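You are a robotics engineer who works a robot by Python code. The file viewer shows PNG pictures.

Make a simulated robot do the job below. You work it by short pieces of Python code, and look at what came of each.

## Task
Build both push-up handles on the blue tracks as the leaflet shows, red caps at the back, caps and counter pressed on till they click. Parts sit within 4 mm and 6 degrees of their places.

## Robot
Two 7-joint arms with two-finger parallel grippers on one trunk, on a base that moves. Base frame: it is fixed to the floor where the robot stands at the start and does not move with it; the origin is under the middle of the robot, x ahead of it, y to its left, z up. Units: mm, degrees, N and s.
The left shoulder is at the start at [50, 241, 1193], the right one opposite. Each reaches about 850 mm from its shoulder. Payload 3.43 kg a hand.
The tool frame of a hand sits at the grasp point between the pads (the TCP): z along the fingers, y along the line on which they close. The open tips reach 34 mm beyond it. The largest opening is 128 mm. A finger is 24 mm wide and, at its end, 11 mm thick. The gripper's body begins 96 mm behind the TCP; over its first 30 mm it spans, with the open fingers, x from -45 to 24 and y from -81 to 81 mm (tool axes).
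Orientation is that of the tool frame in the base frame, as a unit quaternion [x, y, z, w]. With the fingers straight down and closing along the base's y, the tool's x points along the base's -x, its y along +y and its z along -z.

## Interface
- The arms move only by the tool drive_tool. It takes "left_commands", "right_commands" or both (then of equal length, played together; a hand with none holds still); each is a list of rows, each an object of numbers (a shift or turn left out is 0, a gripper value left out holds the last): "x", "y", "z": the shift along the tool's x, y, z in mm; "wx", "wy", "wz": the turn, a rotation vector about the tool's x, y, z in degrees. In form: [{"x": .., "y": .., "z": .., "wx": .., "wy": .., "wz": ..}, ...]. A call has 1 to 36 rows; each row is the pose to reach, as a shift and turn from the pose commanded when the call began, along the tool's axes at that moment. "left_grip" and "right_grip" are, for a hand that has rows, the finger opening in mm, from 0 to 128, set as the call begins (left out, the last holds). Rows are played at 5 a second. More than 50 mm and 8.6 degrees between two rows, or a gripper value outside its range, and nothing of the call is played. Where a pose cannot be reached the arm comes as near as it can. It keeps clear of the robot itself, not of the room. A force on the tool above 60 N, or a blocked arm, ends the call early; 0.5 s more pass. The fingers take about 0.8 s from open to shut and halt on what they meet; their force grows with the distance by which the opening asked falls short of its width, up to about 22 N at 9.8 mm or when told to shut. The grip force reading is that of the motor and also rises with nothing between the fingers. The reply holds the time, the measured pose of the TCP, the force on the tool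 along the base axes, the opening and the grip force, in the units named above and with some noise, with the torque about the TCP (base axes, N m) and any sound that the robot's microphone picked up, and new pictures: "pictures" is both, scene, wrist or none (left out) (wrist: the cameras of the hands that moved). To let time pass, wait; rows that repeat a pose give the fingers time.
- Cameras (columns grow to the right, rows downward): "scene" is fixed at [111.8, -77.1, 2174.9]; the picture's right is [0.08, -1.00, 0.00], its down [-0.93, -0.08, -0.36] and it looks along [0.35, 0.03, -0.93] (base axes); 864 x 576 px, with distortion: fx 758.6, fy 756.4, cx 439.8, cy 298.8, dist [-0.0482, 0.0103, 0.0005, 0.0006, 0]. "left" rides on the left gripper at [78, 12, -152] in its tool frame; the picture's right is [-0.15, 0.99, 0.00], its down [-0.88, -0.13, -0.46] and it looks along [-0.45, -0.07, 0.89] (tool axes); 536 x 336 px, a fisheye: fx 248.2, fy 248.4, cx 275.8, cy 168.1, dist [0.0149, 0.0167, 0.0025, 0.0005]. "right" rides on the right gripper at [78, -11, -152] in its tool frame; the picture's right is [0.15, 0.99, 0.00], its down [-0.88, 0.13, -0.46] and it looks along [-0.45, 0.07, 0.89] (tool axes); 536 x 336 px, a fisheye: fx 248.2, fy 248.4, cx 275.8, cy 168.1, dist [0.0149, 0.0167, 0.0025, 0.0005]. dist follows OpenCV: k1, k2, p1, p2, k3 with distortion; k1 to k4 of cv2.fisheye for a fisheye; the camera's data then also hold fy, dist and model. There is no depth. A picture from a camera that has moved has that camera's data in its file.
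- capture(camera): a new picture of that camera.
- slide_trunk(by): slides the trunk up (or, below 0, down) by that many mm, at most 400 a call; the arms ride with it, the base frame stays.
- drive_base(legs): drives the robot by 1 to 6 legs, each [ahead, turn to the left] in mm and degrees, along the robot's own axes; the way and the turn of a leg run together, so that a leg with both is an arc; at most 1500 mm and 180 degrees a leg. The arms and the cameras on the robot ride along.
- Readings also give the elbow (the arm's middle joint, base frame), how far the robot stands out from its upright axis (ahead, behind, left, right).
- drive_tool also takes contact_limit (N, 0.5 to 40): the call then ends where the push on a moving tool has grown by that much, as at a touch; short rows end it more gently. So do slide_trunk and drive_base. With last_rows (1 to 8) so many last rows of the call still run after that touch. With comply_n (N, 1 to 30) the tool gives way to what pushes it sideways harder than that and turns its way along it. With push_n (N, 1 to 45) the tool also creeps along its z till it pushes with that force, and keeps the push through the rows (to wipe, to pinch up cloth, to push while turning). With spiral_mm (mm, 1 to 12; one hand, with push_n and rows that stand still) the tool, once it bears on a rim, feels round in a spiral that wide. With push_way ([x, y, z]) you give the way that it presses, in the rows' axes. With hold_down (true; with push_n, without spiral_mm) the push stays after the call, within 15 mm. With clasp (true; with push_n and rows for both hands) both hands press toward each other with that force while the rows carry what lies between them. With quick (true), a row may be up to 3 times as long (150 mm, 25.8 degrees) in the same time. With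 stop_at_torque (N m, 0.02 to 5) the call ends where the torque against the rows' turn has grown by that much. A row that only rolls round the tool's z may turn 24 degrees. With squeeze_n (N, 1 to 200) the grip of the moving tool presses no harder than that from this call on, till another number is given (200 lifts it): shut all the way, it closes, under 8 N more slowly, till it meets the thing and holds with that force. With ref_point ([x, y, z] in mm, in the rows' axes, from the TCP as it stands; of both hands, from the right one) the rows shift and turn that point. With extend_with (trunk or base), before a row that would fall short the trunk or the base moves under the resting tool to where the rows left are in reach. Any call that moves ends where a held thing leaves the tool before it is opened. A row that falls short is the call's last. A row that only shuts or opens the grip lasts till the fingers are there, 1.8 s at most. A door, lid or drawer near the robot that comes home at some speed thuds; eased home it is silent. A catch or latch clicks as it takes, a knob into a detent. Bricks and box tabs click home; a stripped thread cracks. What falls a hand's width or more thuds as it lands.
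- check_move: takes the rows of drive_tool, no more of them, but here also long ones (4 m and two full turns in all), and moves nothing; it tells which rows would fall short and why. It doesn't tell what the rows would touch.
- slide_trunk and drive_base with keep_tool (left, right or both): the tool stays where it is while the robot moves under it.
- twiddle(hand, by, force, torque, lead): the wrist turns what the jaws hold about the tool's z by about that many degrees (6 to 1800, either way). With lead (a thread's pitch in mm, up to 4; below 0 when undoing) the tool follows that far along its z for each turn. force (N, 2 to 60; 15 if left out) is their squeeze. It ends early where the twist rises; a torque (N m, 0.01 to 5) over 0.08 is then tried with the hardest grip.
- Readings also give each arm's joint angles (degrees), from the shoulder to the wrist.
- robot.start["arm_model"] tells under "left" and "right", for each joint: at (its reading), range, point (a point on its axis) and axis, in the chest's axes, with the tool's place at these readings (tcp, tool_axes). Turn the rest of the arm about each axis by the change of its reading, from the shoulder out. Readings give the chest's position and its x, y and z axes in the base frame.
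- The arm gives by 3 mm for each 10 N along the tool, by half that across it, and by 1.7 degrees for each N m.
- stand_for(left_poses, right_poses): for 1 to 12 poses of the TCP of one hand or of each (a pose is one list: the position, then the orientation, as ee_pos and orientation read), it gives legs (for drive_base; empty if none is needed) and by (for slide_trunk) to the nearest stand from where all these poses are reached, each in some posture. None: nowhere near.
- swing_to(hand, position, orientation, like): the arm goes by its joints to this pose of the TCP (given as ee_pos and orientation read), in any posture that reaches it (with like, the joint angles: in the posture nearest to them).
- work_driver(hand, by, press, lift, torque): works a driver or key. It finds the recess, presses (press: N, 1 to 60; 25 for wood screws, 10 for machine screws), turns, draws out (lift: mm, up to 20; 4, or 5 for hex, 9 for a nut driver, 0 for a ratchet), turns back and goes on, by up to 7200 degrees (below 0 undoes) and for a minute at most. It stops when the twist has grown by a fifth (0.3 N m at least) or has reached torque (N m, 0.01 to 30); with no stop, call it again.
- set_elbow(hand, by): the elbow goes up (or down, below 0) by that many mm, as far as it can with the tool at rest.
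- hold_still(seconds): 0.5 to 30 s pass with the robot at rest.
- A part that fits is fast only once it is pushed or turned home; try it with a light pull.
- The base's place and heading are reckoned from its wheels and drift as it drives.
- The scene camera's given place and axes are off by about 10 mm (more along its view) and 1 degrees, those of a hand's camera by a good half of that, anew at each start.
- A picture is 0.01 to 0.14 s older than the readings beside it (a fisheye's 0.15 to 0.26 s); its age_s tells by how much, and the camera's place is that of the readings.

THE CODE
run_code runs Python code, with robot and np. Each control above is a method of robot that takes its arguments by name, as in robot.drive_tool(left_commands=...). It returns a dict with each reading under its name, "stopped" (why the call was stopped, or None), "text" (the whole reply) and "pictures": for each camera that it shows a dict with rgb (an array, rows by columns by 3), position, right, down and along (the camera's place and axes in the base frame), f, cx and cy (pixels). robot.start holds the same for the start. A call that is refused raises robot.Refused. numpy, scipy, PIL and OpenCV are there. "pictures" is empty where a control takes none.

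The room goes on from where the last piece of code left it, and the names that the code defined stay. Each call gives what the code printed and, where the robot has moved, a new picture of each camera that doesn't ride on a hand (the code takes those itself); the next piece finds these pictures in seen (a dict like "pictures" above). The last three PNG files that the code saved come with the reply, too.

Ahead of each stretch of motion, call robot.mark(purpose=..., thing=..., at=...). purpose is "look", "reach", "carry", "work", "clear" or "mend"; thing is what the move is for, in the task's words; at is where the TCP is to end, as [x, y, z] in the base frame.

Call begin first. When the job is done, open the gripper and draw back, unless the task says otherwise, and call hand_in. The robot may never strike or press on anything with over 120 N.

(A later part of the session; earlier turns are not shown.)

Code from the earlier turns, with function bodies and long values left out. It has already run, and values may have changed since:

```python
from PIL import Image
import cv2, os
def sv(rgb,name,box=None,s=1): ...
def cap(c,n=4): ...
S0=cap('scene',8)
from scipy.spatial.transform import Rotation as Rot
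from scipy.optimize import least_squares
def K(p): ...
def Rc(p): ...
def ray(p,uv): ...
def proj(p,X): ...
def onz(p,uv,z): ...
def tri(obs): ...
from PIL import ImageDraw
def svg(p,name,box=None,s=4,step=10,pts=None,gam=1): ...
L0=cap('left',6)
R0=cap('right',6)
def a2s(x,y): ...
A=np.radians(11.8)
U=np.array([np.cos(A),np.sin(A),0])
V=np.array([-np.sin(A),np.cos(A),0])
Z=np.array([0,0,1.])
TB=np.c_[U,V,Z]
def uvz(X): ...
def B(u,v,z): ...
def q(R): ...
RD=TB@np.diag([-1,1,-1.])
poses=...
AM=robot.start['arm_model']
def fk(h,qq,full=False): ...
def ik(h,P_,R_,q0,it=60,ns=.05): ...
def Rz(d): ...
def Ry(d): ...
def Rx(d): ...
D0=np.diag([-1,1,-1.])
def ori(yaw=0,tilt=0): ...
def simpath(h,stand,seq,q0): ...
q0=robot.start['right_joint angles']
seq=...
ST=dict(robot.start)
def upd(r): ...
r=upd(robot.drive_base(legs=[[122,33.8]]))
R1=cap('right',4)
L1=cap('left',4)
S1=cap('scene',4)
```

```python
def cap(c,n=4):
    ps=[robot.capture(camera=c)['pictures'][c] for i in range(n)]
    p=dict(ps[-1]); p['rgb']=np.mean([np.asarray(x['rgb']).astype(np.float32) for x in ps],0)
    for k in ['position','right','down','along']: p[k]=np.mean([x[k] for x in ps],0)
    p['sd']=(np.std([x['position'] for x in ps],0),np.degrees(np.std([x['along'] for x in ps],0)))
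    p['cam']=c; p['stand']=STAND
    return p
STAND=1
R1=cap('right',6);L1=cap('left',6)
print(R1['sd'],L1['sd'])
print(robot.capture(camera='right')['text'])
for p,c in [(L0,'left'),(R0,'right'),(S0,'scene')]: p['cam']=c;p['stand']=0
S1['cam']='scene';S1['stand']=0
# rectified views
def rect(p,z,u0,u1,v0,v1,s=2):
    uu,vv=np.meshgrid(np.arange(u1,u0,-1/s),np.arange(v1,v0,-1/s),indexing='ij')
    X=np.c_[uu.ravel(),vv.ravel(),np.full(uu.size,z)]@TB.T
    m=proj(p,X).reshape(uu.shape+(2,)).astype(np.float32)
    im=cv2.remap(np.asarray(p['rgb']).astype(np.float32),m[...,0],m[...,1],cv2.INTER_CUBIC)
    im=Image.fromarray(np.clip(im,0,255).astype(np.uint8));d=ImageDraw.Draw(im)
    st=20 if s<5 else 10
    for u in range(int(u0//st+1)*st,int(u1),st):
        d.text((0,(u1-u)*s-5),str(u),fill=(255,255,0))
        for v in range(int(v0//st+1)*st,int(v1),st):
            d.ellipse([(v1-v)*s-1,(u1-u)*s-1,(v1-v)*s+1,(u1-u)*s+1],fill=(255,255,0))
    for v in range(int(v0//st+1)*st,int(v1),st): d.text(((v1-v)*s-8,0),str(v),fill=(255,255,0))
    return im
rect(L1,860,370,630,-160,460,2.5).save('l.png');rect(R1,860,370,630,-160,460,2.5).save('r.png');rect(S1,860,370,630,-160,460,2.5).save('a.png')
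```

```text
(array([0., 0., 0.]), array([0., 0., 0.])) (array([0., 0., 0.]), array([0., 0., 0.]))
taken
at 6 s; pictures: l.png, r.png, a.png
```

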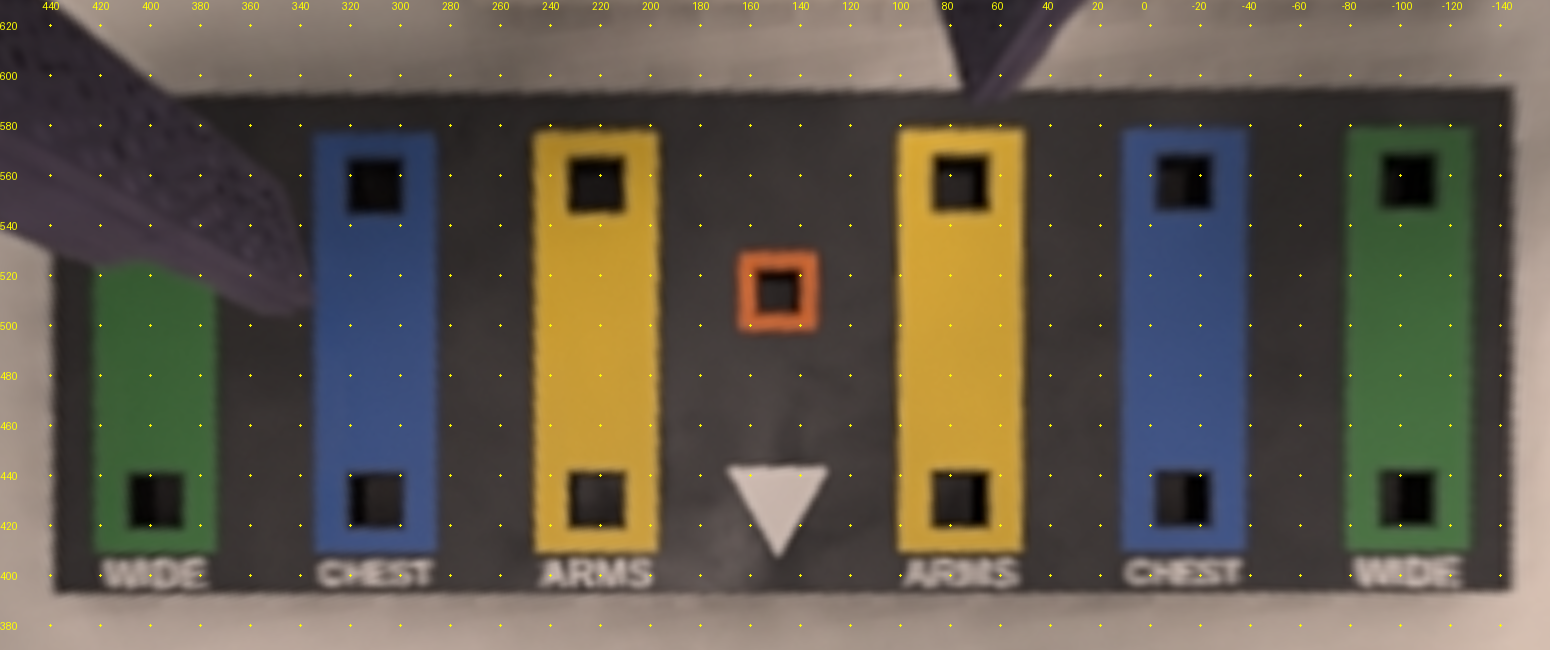

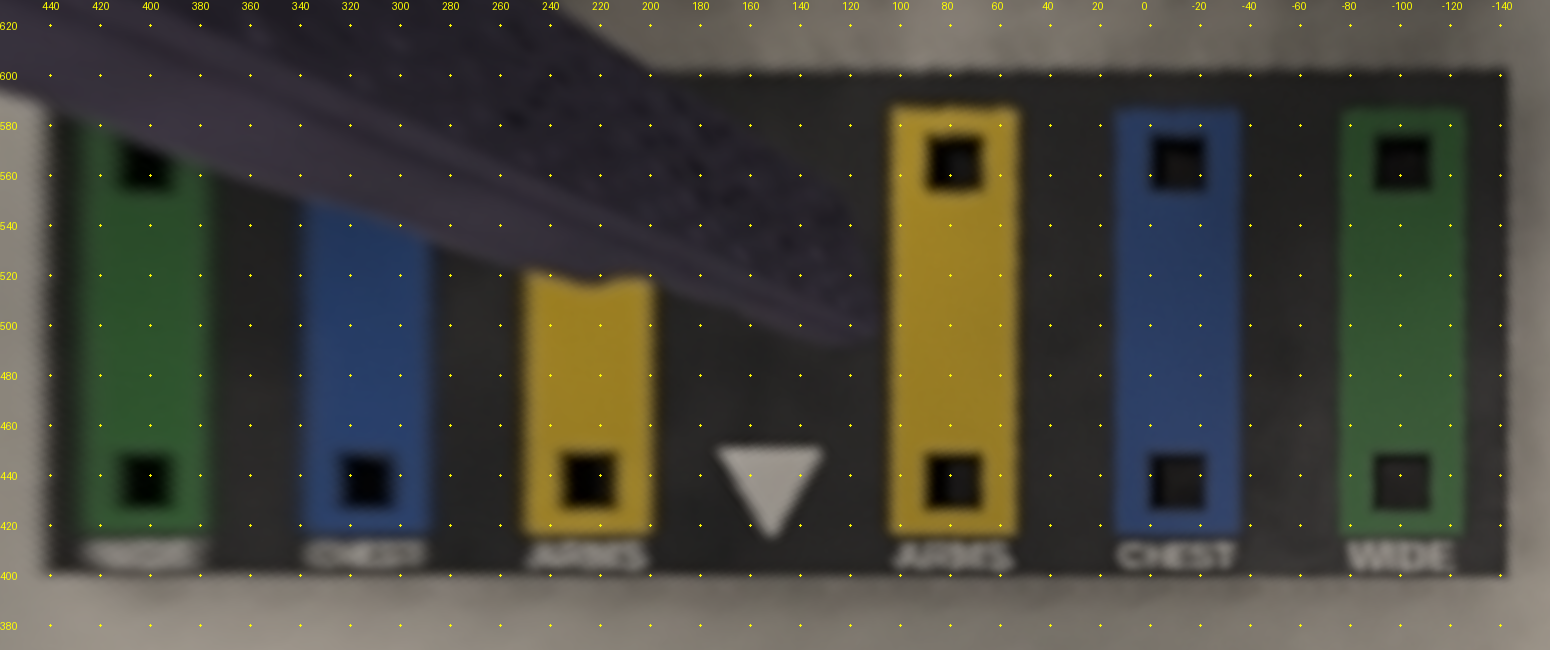

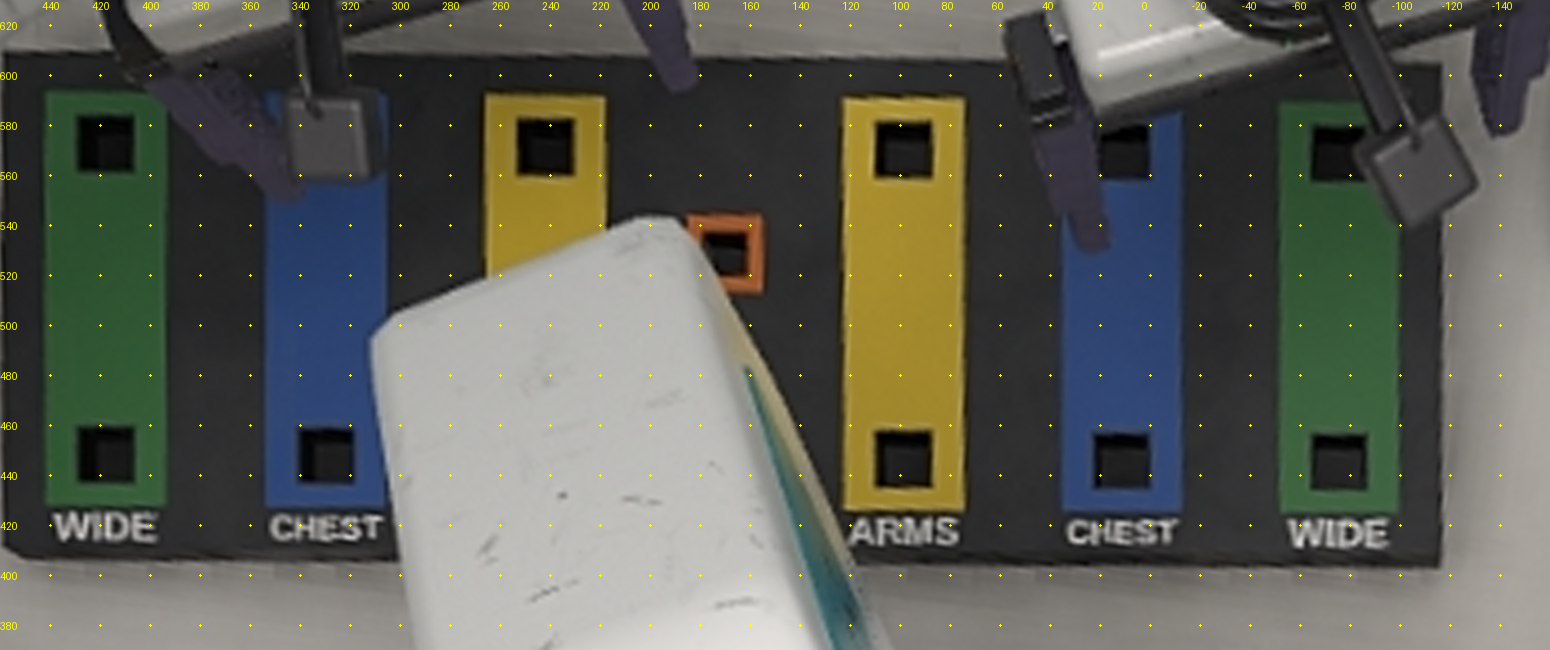

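```python
from scipy.ndimage import map_coordinates, gaussian_filter1d
DIM0=np.array([73,162,251,24.5,84.5,63,11.5,20,9.4,15.5])
def bedges(d):
    P_=[];N_=[];C_=[];H_=[]
    def rc(ca,cb,ha,hb,sg,col,na,nb):
        for s in (-1,1):
            for t in np.linspace(-1,1,na+2)[1:-1]: P_.append((ca+t*ha,cb+s*hb,0));N_.append((0,s*sg,0));C_.append(col);H_.append(sg<0)
            for t in np.linspace(-1,1,nb+2)[1:-1]: P_.append((ca+s*ha,cb+t*hb,0));N_.append((s*sg,0,0));C_.append(col);H_.append(sg<0)
    for i in range(3):
        for s in (-1,1):
            rc(0,s*d[i],d[4],d[3],1,i,16,5)
            for s2 in (-1,1): rc(s2*d[5],s*d[i],d[6],d[6],-1,i,3,3)
    rc(d[7],0,d[8],d[8],-1,3,3,3);rc(d[7],0,d[9],d[9],1,3,3,3)
    return np.array(P_,float),np.array(N_,float),np.array(C_),np.array(H_)
_b0=bedges(np.zeros(10))[0]; _bJ=np.array([bedges(np.eye(10)[i])[0] for i in range(10)]); _,BN,BC,BH=bedges(DIM0)
def bpts(d): return np.tensordot(d,_bJ,1)
def b2w(bp,X): return np.array(X,float)@Rz(bp[3]).T+np.array(bp[:3])
def corr(p,d):
    p=dict(p);R=Rc(p);p['position']=np.array(p['position'])+R@d[:3];R=R@cv2.Rodrigues(np.radians(np.array(d[3:6],float)))[0]
    p['right'],p['down'],p['along']=R.T;return p
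def samp(rgb,uv): return np.stack([map_coordinates(np.asarray(rgb)[...,c].astype(float),[uv[...,1],uv[...,0]],order=3,mode='nearest') for c in range(3)],-1)
def iscol(c,k):
    r,g,b=c
    return [(r>1.7*b and g>1.4*b and r>70),(b>1.35*r and b>50),(g>1.12*r and g>1.2*b and g>45),(r>1.45*g and r>2*b and r>70)][k]
def detect(p,bp,d,rng=4):
    X=bpts(d);uv=proj(p,b2w(bp,X));T=np.c_[-BN[:,1],BN[:,0],BN[:,2]]
    t=proj(p,b2w(bp,X+T))-uv;nn=proj(p,b2w(bp,X+BN))-uv
    n=np.c_[-t[:,1],t[:,0]];n/=np.linalg.norm(n,axis=1,keepdims=True);n*=np.sign((n*nn).sum(1))[:,None]
    s=np.arange(-rng-3,rng+3.01,.25);pr=samp(p['rgb'],uv[:,None]+s[None,:,None]*n[:,None])
    H,W=p['rgb'].shape[:2];out=[]
    for i in range(len(X)):
        if not(6<uv[i,0]<W-6 and 6<uv[i,1]<H-6): continue
        y=pr[i]@[.3,.55,.15] if BC[i]!=1 else pr[i]@[.1,.4,.5]
        g=-gaussian_filter1d(y,2,order=1);j=12+np.argmax(g[12:-12])
        if j<=12 or j>=len(s)-13: continue
        ci,co=pr[i,j-9],pr[i,j+12]
        if not iscol(ci,BC[i]) or y[j+10]>.85*y[j-9] or co.max()>100: continue
        o=.5*(g[j-1]-g[j+1])/(g[j-1]-2*g[j]+g[j+1])
        out.append((i,*(uv[i]+(s[j]+o*.25)*n[i]),*n[i]))
    return np.array(out).reshape(-1,5)
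def eres(p,bp,d,E):
    i=E[:,0].astype(int);return ((proj(p,b2w(bp,bpts(d)[i]))-E[:,1:3])*E[:,3:5]).sum(1)
CAL={'left':np.zeros(6),'right':np.zeros(6),'scene':np.zeros(6)};DIM=DIM0.copy()
BP={0:np.r_[B(496,150,860),11.8],1:np.r_[B(496,150,860),11.8]}
def getE(p,bp=None):
    bp=BP[p['stand']] if bp is None else bp
    pc=corr(p,CAL[p['cam']]);x=np.zeros(7)
    for rng in (6,4,2,2):
        E=detect(corr(pc,x),bp,DIM,rng)
        if len(E)<15: p['E']=np.zeros((0,5));return 0,0
        x=least_squares(lambda x:np.r_[eres(corr(pc,x),bp,DIM,E)+x[6],x[:3]/30,x[3:6]/3],x,loss='soft_l1',f_scale=.3).x
    r=eres(corr(pc,x),bp,DIM,E)+x[6];p['E']=E[np.abs(r)<.6]
    return len(E),len(p['E']),r[np.abs(r)<.6].std().round(3),x
PICS=[L0,R0,L1,R1]
for p in PICS: print(getE(p))
for p in [S0,S1]: print(getE(p,np.r_[B(509,170,860),11.4]))
PICS+=[S1]
PTS={}  # name -> list of (picture, uv)
def BA(pics=None,verbose=True):
    global DIM
    pics=PICS if pics is None else pics
    cams=['left','right','scene'];st=sorted({p['stand'] for p in pics});names=[k for k in PTS if len(PTS[k])>1]
    idx={id(p):i for i,p in enumerate(pics)}
    X0=[]
    for k in names:
        obs=[(toB(p),uv) for p,uv in PTS[k]];X0.append(tri(obs)[0])
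    x0=np.r_[np.concatenate([CAL[c] for c in cams]),DIM,BP[st[-1]][2],np.concatenate([BP[s][[0,1,3]] for s in st]),np.zeros(7*len(pics)),np.ravel(X0)]
    o1=29;o2=o1+3*len(st);o3=o2+7*len(pics)
    def un(x):
        return {c:x[6*i:6*i+6] for i,c in enumerate(cams)},x[18:28],{s:np.r_[x[o1+3*i:o1+3*i+2],x[28],x[o1+3*i+2]] for i,s in enumerate(st)}
    def f(x):
        cal,d,bp=un(x);r=[cal['left']/[4,4,4,.4,.4,.4],cal['right']/[4,4,4,.4,.4,.4],cal['scene']/[8,8,15,.7,.7,.7]];pc=[]
        for i,p in enumerate(pics):
            e=x[o2+7*i:o2+7*i+7];c=corr(corr(p,cal[p['cam']]),e);pc.append(c)
            r.append(e/[.25,.25,.25,.05,.05,.05,.5])
            if len(p['E']): r.append((eres(c,bp[p['stand']],d,p['E'])+e[6])/.4)
        for j,k in enumerate(names):
            for p,uv in PTS[k]:
                if id(p) in idx: r.append((proj(pc[idx[id(p)]],b2w(bp[p['stand']],x[o3+3*j:o3+3*j+3]))[0]-uv)/.6)
        return np.concatenate(r)
    s=least_squares(f,x0,method='lm' if len(f(x0))>len(x0) else 'trf',max_nfev=8*(len(x0)+1));cal,DIM,bp=un(s.x);CAL.update(cal);BP.update(bp)
    sd=np.sqrt(np.diag(np.linalg.pinv(s.jac.T@s.jac)))
    for i,p in enumerate(pics): p['e']=s.x[o2+7*i:o2+7*i+7]
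    if verbose:
        print('cost',s.cost)
        for i,c in enumerate(cams): print(c,cal[c],sd[6*i:6*i+6])
        print('dim',DIM,sd[18:21]);print('bp',bp,sd[28:o2])
        for p in pics[-8:]: print(p['cam'],len(p['E']),p['e'])
        for j,k in enumerate(names): print(k,s.x[o3+3*j:o3+3*j+3],sd[o3+3*j:o3+3*j+3])
def cc(p): return corr(p,CAL[p['cam']])
def toB(p):
    c=corr(cc(p),p.get('e',np.zeros(7)));bp=BP[p['stand']];R=Rz(bp[3]).T
    c['position']=R@(c['position']-bp[:3])
    for k in ['right','down','along']: c[k]=R@c[k]
    return c
import time;t0=time.time();BA();print(time.time()-t0)
def pose(h): return np.array(ST[h+'_ee_pos'],float),Rot.from_quat(ST[h+'_orientation']).as_matrix()
for h,p,p0 in [('left',L1,L0),('right',R1,R0)]:
    P_,R_=pose(h);print(R_.T@(p['position']-P_),np.round(R_.T@Rc(p),4).T.tolist())
    P_,R_=np.array(robot.start[h+'_ee_pos']),Rot.from_quat(robot.start[h+'_orientation']).as_matrix();print(R_.T@(p0['position']-P_),np.round(R_.T@Rc(p0),4).T.tolist())
print(ST['right_orientation'])
```

```text
(380, 380, np.float64(0.177), array([-7.21,  3.24,  1.21,  0.35,  0.57,  0.28,  0.21]))
(288, 281, np.float64(0.177), array([-4.18, -6.32,  1.65, -0.  ,  0.39, -0.01,  0.31]))
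(362, 362, np.float64(0.193), array([-3.04,  5.45,  0.65,  0.36,  0.47,  0.33,  0.18]))
(299, 298, np.float64(0.17), array([-1.56, -5.91,  1.43, -0.11,  0.38,  0.07,  0.26]))
(221, 221, np.float64(0.167), array([-27.09,  -5.29, -37.36,  -0.07,   1.39,  -0.15,  -0.02]))
(294, 294, np.float64(0.167), array([-23.23,  -6.21, -35.77,  -0.12,   1.24,  -0.09,  -0.02]))
cost 128.64284933644637
left [-4.19  4.58 -0.59  0.39  0.5   0.21] [3.23 2.8  2.93 0.08 0.12 0.23]
right [ 4.03 -3.3   2.37 -0.08  0.36 -0.04] [3.11 2.93 2.82 0.09 0.13 0.23]
scene [ -4.79   2.   -16.79  -0.13   1.1   -0.53] [ 3.76  4.61 11.32  0.17  0.16  0.25]
dim [ 71.2  158.17 245.22  23.59  82.    61.71  11.31  19.8    9.04  14.82] [0.87 1.94 3.01]
bp {0: array([452.78, 246.51, 870.36,  11.86]), 1: array([452.35, 247.48, 870.36,  11.92])} [6.09 3.59 4.65 0.26 2.91 3.14 0.26]
left 380 [-0.14 -0.22  0.32  0.03 -0.01 -0.01  0.33]
right 281 [ 0.11  0.04  0.13  0.   -0.02  0.    0.39]
left 362 [ 0.12  0.24 -0.32 -0.03  0.02  0.02  0.32]
right 298 [-0.09 -0.05 -0.12 -0.    0.03 -0.    0.37]
scene 294 [-0.    0.   -0.   -0.    0.01 -0.    0.11]
0.3177003860473633
[  79.11   12.01 -151.06] [[-0.1457, 0.9893, -0.0007], [-0.8816, -0.1301, -0.4537], [-0.449, -0.0655, 0.8911]]
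[  77.98   12.16 -151.68] [[-0.1455, 0.9894, 0.0028], [-0.8797, -0.1281, -0.4579], [-0.4526, -0.0691, 0.889]]
[  77.78  -10.21 -150.7 ] [[0.1444, 0.9895, -0.0008], [-0.8815, 0.1283, -0.4544], [-0.4495, 0.0663, 0.8908]]
[  77.02  -11.45 -150.68] [[0.1449, 0.9894, -0.0029], [-0.8805, 0.1276, -0.4565], [-0.4513, 0.0687, 0.8897]]
[-0.247, 0.969, 0.0, 0.0]
at 6 s; pictures: none, as the robot has not moved
```

```python
def T2(*obs):
    X,r=tri([(toB(p),uv) for p,uv in obs]);return uvz(b2w(BP[STAND],X)),r
print('leaf TR',T2((L1,(47,296)),(S0,(405,136))))
print('leaf BR',T2((L1,(103,151)),(S0,(415,276)),(R1,(208,157))))
print('counter btn',T2((R1,(66.7,151.7)),(S0,a2s(1080,277)),(L1,(12,181))))
print('p4 hole',T2((R1,(75.7,171)),(S0,a2s(880,218)),(L1,(16,195.5))))
print('p3 hole',T2((R1,(97.7,181.8)),(S0,a2s(665,243)),(L1,(29.5,200))))
print('p2 hole',T2((S0,a2s(447,260)),(L1,(45.5,205))))
print('p1 hole',T2((S0,a2s(228,280)),(L1,(63,210))))
print('tray FL',T2((S0,a2s(195,1192)),(L1,(77.5,94.3)),(R1,(205,95.7))))
print('tray FR',T2((S0,a2s(1320,1072)),(R1,(79.3,47))))
print('table BR',T2((S0,(620,157)),(R1,(45,163))),'FR',T2((S1,(679,405)),(R0,(117,132)),(L0,(41,154))))
MNT={'left':[],'right':[]}
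def addm(h,p):
    P_,R_=pose(h);MNT[h].append((R_.T@(p['position']-P_),R_.T@Rc(p)))
addm('left',L1);addm('right',R1)
def mnt(h): return np.mean([m[0] for m in MNT[h]],0),Rot.from_matrix([m[1] for m in MNT[h]]).mean().as_matrix()
def dense(W,blend=60):
    # W list of (p,R); corners rounded
    Ps=[np.array(w[0],float) for w in W];Rs=[w[1] for w in W];n=len(W)-1
    def at(s):
        i=min(int(s),n-1);t=s-i
        return Ps[i]+(Ps[i+1]-Ps[i])*t,Rot.from_rotvec(Rot.from_matrix(Rs[i+1]@Rs[i].T).as_rotvec()*t).as_matrix()@Rs[i]
    L=[max(np.linalg.norm(Ps[i+1]-Ps[i]),1e-3) for i in range(n)];out=[]
    for s in np.linspace(0,n,60*n+1):
        k=int(round(s));done=False
        if 0<k<n:
            bl=W[k][2] if len(W[k])>2 else blend
            a=min(.5,bl/L[k-1]);b=min(.5,bl/L[k])
            if k-a<s<k+b:
                t=(s-k+a)/(a+b);pa,Ra=at(k-a);pb,Rb=at(k+b)
                rv=(1-t)**2*Rot.from_matrix(Ra@Rs[k].T).as_rotvec()+t*t*Rot.from_matrix(Rb@Rs[k].T).as_rotvec()
                out.append(((1-t)**2*pa+2*t*(1-t)*Ps[k]+t*t*pb,Rot.from_rotvec(rv).as_matrix()@Rs[k]));done=True
        if not done: out.append(at(s))
    return out
def timed(W,v=45,w=8,n=None,blend=60):
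    D=dense(W,blend);Pp=np.array([d[0] for d in D]);Rr=Rot.from_matrix([d[1] for d in D])
    ds=np.maximum(np.linalg.norm(np.diff(Pp,axis=0),axis=1)/v,np.degrees((Rr[1:]*Rr[:-1].inv()).magnitude())/w)+1e-7
    s=np.r_[0,np.cumsum(ds)]
    if n is None: n=int(np.ceil(s[-1]+1.6)) if s[-1]>.5 else 1
    k=np.arange(n);sp=np.minimum(1,np.minimum(k+1,n-k)/2.5);ss=np.clip(np.cumsum(sp)/sp.sum()*s[-1],0,s[-1])
    from scipy.spatial.transform import Slerp
    return list(zip(np.array([np.interp(ss,s,Pp[:,i]) for i in range(3)]).T,Slerp(s,Rr)(ss).as_matrix()))
def torows(base,L):
    P0,R0_=base;rows=[]
    for p,R in L:
        d=R0_.T@(p-P0);w=np.degrees(Rot.from_matrix(R0_.T@R).as_rotvec())
        rows.append(dict(zip(['x','y','z','wx','wy','wz'],map(float,np.r_[d,w]))))
    return rows
def cpose(h):
    p=robot.capture(camera=h)['pictures'][h];t,R=mnt(h);Rt=Rc(p)@R.T;return np.array(p['position'])-Rt@t,Rt
USEC=False
def cur(h): return cpose(h) if USEC else pose(h)
def plan(v=45,w=8,blend=60,**H):
    c={h:cur(h) for h in H}
    n=max(len(timed([c[h]]+H[h],v,w,None,blend)) for h in H)
    return c,{h:timed([c[h]]+H[h],v,w,n,blend) for h in H},n
def chk(v=45,w=8,blend=60,**H):
    c,L,n=plan(v,w,blend,**H);ii=np.unique(np.round(np.linspace(0,n-1,min(n,36))).astype(int))
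    print(n,robot.check_move(**{h+'_commands':torows(c[h],[L[h][i] for i in ii]) for h in H})['text'])
def show(r,hs=('right',)):
    for h in hs:
        P_,R_=pose(h);print(h,'uvz',uvz(P_),'ypr',Rot.from_matrix(TB.T@R_@D0).as_euler('ZYX',degrees=True),'F',uvz(ST[h+'_contact_force']),'T',uvz(ST[h+'_ft_torque']),'w',ST[h+'_width'],ST[h+'_gripper_force'],'q',ST[h+'_joint angles'],'elb',uvz(ST[h+'_elbow']))
    print('t',ST['clock'],'chest z',ST['chest position'][2],'stopped',r['stopped'],[l for l in r['text'].split('\n') if not l.startswith(('left_','right_','clock','trunk tr','robot x','stands','chest'))])
def go(v=45,w=8,blend=60,kw={},**H):
    c,L,n=plan(v,w,blend,**H)
    for i in range(0,n,36):
        r=upd(robot.drive_tool(**{h+'_commands':torows(c[h] if i==0 else L[h][i-1],L[h][i:i+36]) for h in H},**kw))
        if r['stopped']: break
    show(r,list(H));return r
def look(h,n=3,board=True):
    p=cap(h,n);addm(h,p);p['tcp']=pose(h);p['w']=ST[h+'_width'];p['E']=np.zeros((0,5))
    if board: print(getE(p))
    PICS.append(p);return p
def mark(purpose,thing,at): robot.mark(purpose=purpose,thing=thing,at=[float(x) for x in at])
Rg=ori(0,20);pre=B(774,-232,945)-Rg[:,2]*80
chk(right=[(B(640,-240,1080),ori(3,15)),(pre,Rg)],left=[(B(430,580,1060),ori(0,0))])
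```

```text
leaf TR (array([ 787.17, -141.89, 1106.16]), [array([-0.3, -0.6]), array([-0.4, -0.5])])
leaf BR (array([ 641.42, -141.72,  844.53]), [array([-0.1, -0.4]), array([ 0.4, -0.6]), array([0.5, 0.1])])
counter btn (array([ 748.11, -464.48,  888.  ]), [array([ 0.9, -0.6]), array([0.5, 0.4]), array([-0.4,  1. ])])
p4 hole (array([ 754.22, -403.62,  925.82]), [array([1.4, 0.1]), array([ 0.8, -0.4]), array([-0.7,  0. ])])
p3 hole (array([ 752.26, -343.17,  927.83]), [array([0.8, 0.1]), array([ 0.4, -0.6]), array([-0.4, -0.3])])
p2 hole (array([ 752.99, -282.97,  927.91]), [array([-0.1, -0.3]), array([-0.1, -0.2])])
p1 hole (array([ 752.49, -223.65,  929.09]), [array([-0.1, -0.1]), array([-0. , -0.1])])
tray FL (array([ 522.84, -189.11,  850.24]), [array([0.4, 0.2]), array([-0.1, -0.1]), array([0.3, 0.5])])
tray FR (array([ 520.49, -493.1 ,  854.08]), [array([0. , 0.3]), array([-0.1,  0.3])])
table BR (array([ 856.82, -587.58,  848.67]), [array([-0.5, -0.6]), array([-0.1, -0.6])]) FR (array([ 329.96, -591.52,  841.66]), [array([0.5, 1.9]), array([0.4, 1.3]), array([0.1, 0.2])])
11 every row is in reach
at 6 s; pictures: scene
```

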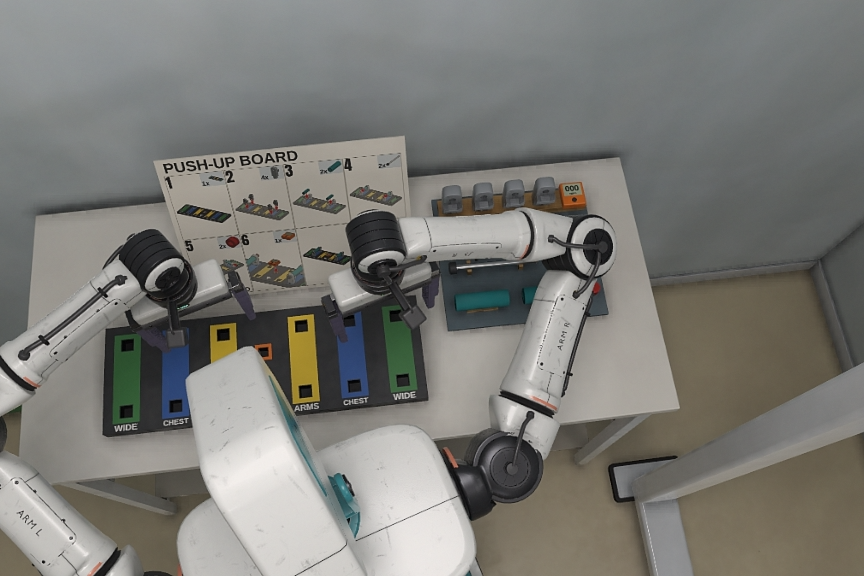

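```python
Rg=ori(0,20);pre=B(760,-226,945)-Rg[:,2]*65
mark('reach','handle post',pre)
r=go(right=[(B(640,-226,1085),ori(3,15)),(pre,Rg)],left=[(B(430,570,1060),ori(0,0))],kw=dict(right_grip=56,left_grip=36))
R2=look('right',4);L2=look('left',4);S2=cap('scene',2);S2['stand']=0
svg(R2,'r.png',None,3,20);svg(L2,'l.png',None,3,20);svg(R2,'a.png',(130,120,350,260),7,10,gam=.8)
```

```text
right uvz [ 738.95 -227.21 1006.4 ] ypr [ -0.12 -19.67  -0.16] F [-0.06 -0.29 -1.8 ] T [-0.01 -0.01  0.  ] w 56.2 0.1 q [94.4, 65.6, -88.9, 96.5, -102.5, 81.8, -131.8] elb [ 444.06 -430.92 1206.  ]
left uvz [ 430.77  569.03 1060.5 ] ypr [-0.21 -0.07 -0.47] F [-0.14 -0.18  0.2 ] T [ 0.03  0.   -0.01] w 35.9 0.1 q [113.4, 65.6, -103.2, 82.6, 98.8, -99.4, -0.3] elb [ 138.9   552.88 1243.8 ]
t 8.6 chest z 1192.0 stopped None ["left joints allow a turn about the tool's z of: [170.0, -170.0]", "right joints allow a turn about the tool's z of: [300.0, -40.0]", 'stops so far: 1']
(0, 0)
(371, 371, np.float64(0.148), array([-8.78,  2.99,  1.65, -0.  ,  0.54, -0.3 ,  0.33]))
at 9 s; pictures: scene, r.png, l.png, a.png
```

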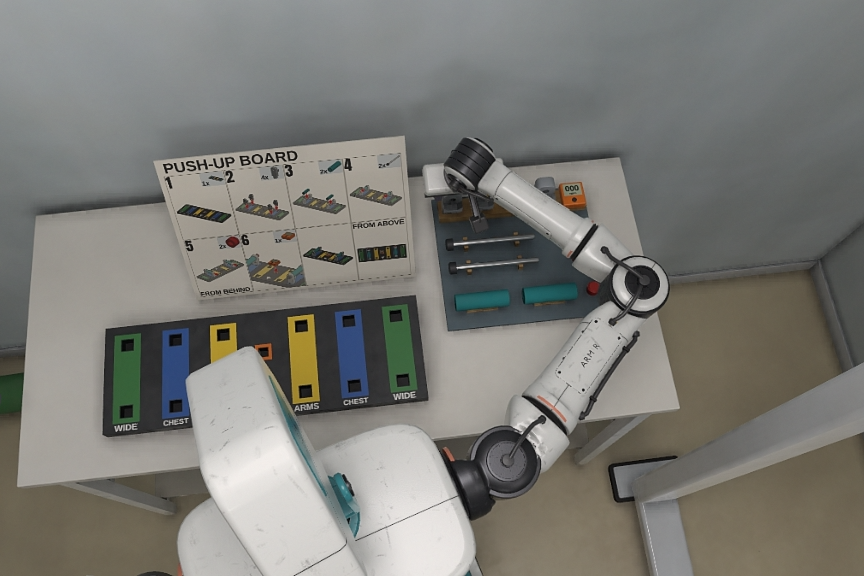

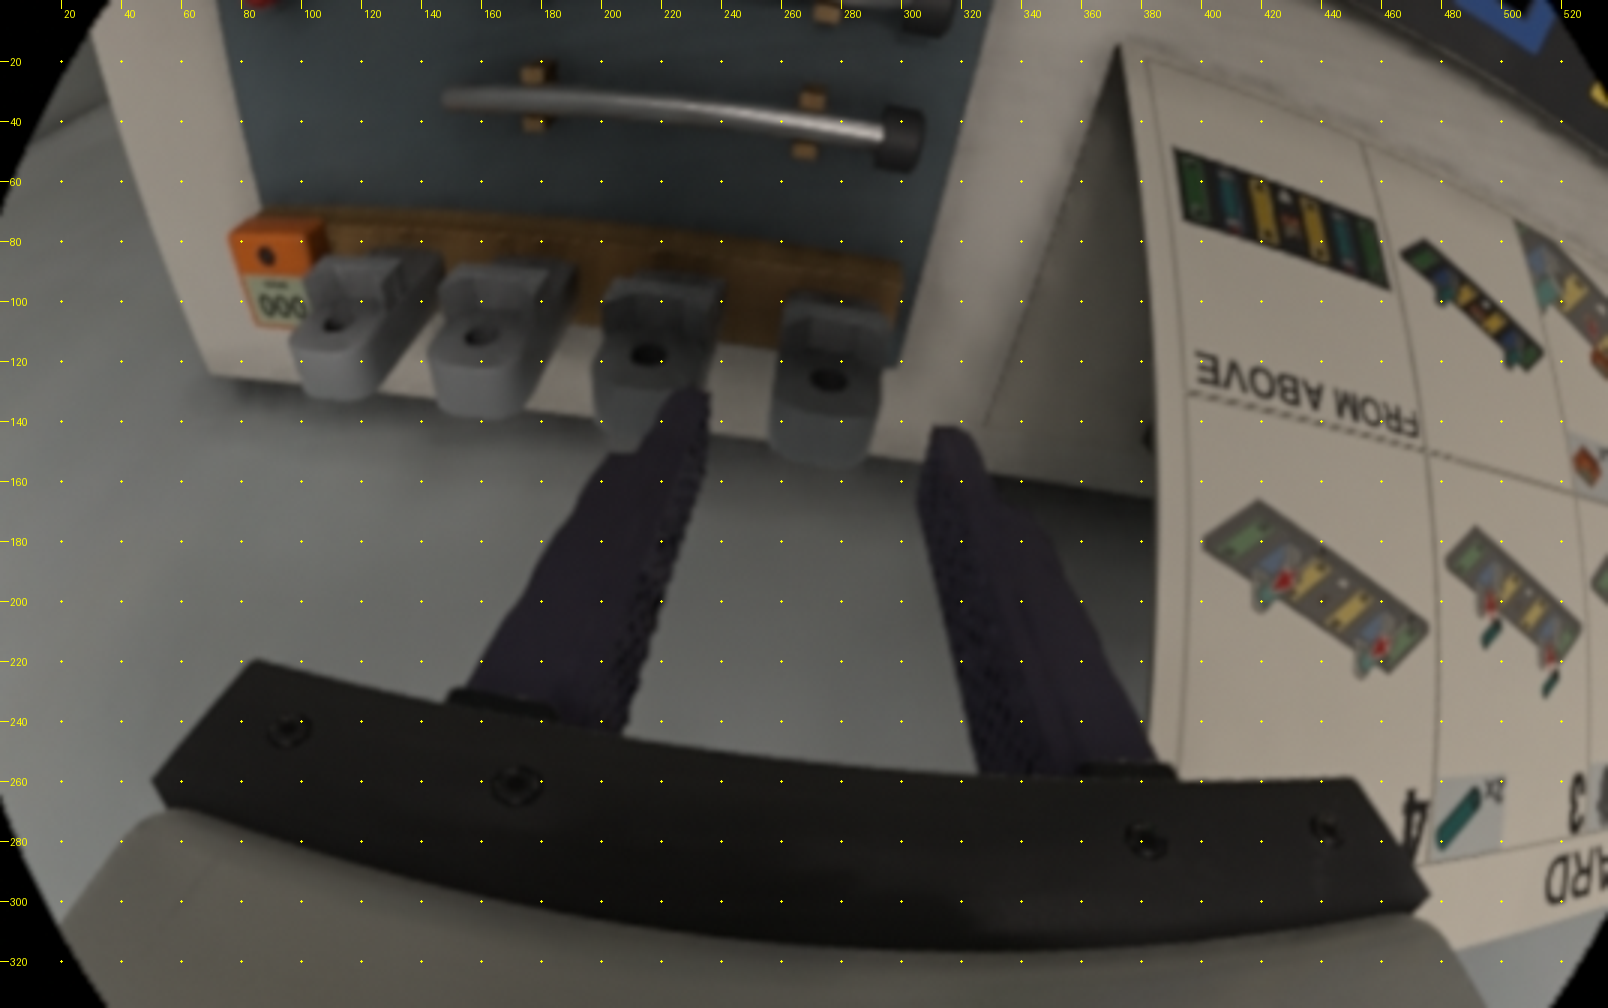

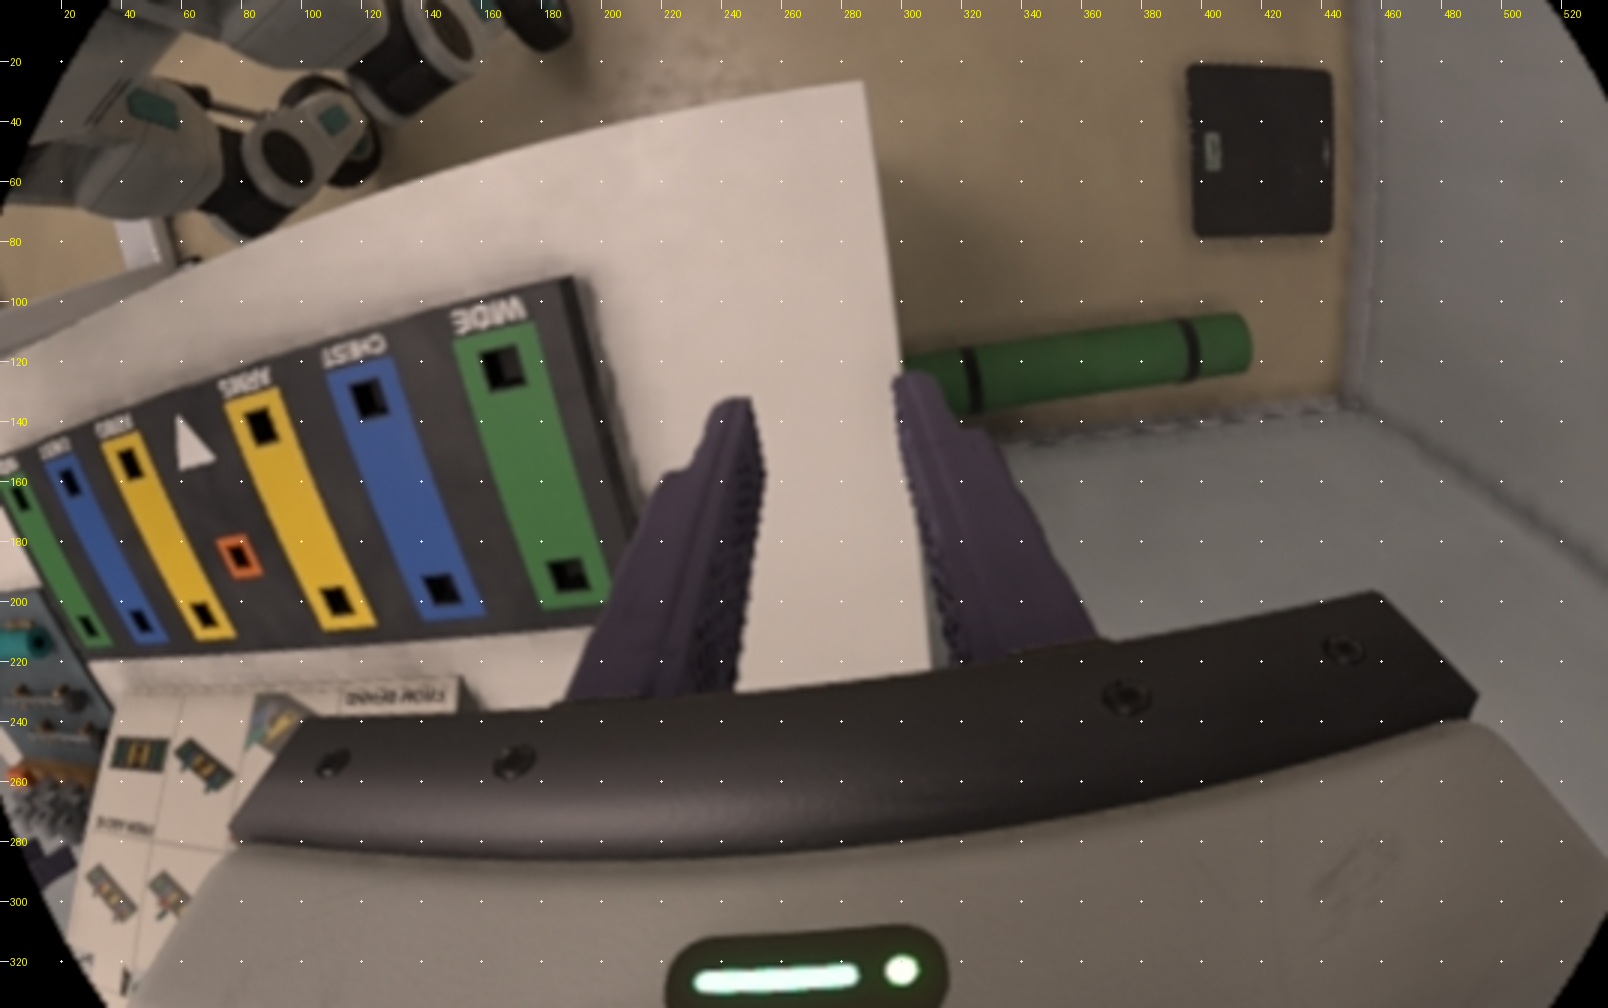

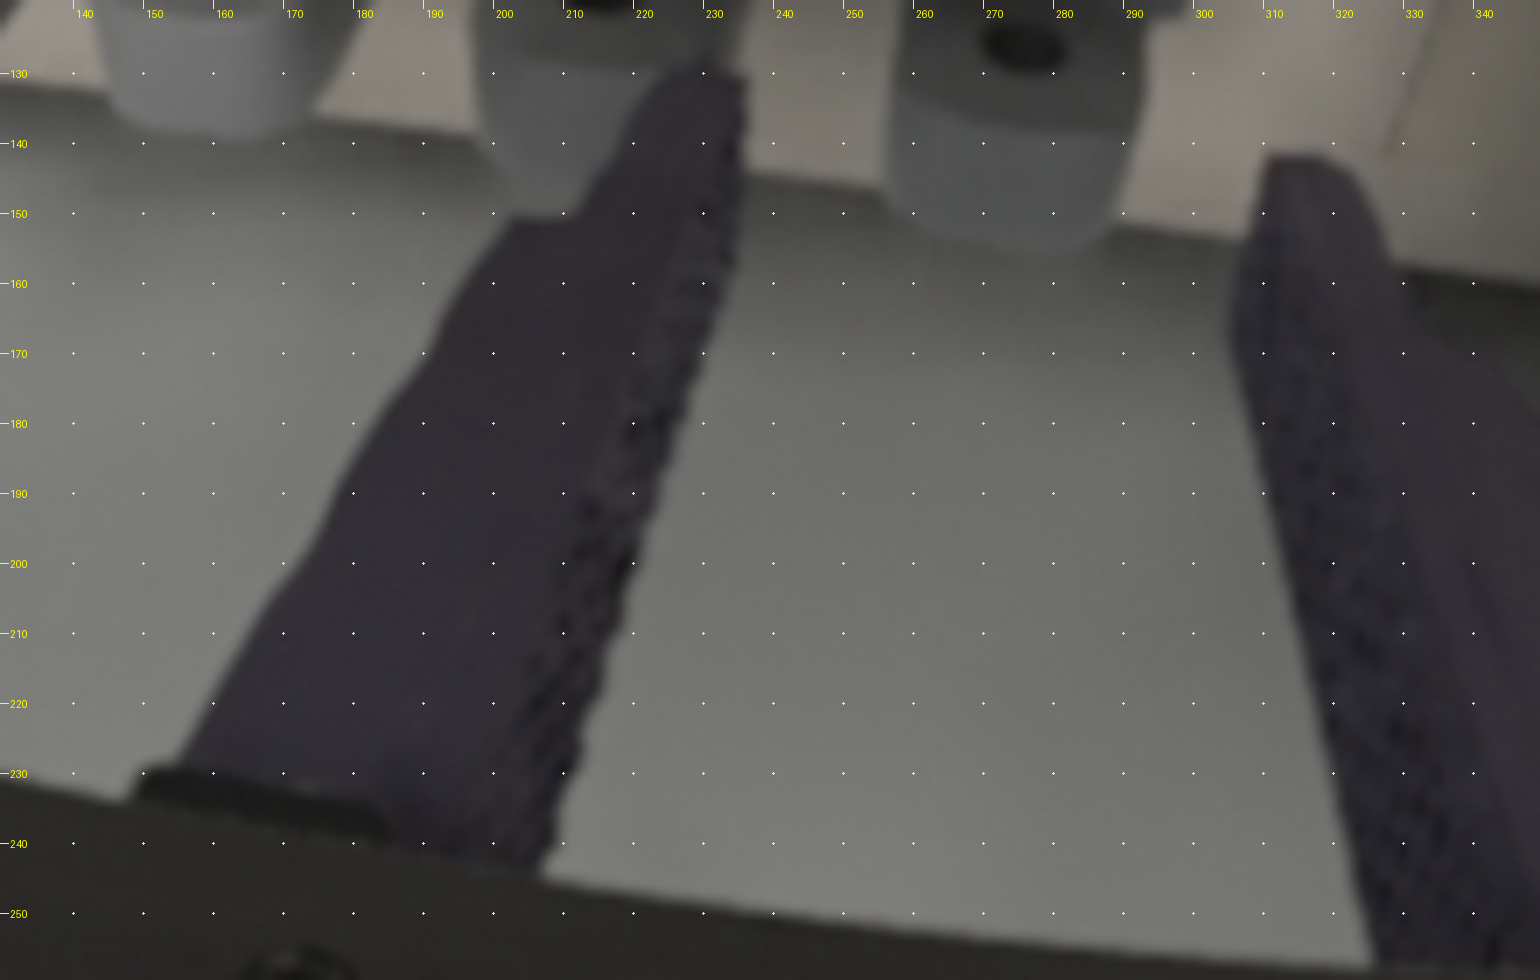

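```python
def crop(p,box,s,step=10,pts=None,gam=1):
    svg(p,'/tmp/_c.bmp',box,s,step,pts,gam);return Image.open('/tmp/_c.bmp').copy()
def mont(ims,name,cols=None):
    cols=cols or len(ims);w=max(i.width for i in ims);h=max(i.height for i in ims)
    M=Image.new('RGB',(w*cols,h*((len(ims)-1)//cols+1)))
    for k,i in enumerate(ims): M.paste(i,((k%cols)*w,(k//cols)*h))
    M.save(name)
mont([crop(R0,(165,115,215,165),8,gam=.7),crop(R1,(330,135,380,185),8,gam=.5),crop(R2,(210,120,260,170),8,gam=.7),crop(R2,(290,130,340,180),8,gam=.7),
crop(L0,(170,130,220,180),8,gam=.7),crop(L0,(335,105,385,155),8,gam=.7),crop(L2,(225,120,275,170),8,gam=.7),crop(L2,(280,115,330,165),8,gam=.7)],'a.png',4)
svg(R2,'r.png',(60,10,320,165),6.3,10,gam=.7)
svg(R1,'l.png',(40,90,220,210),8,10,gam=.7)
```

```text
at 9 s; pictures: a.png, r.png, l.png
```

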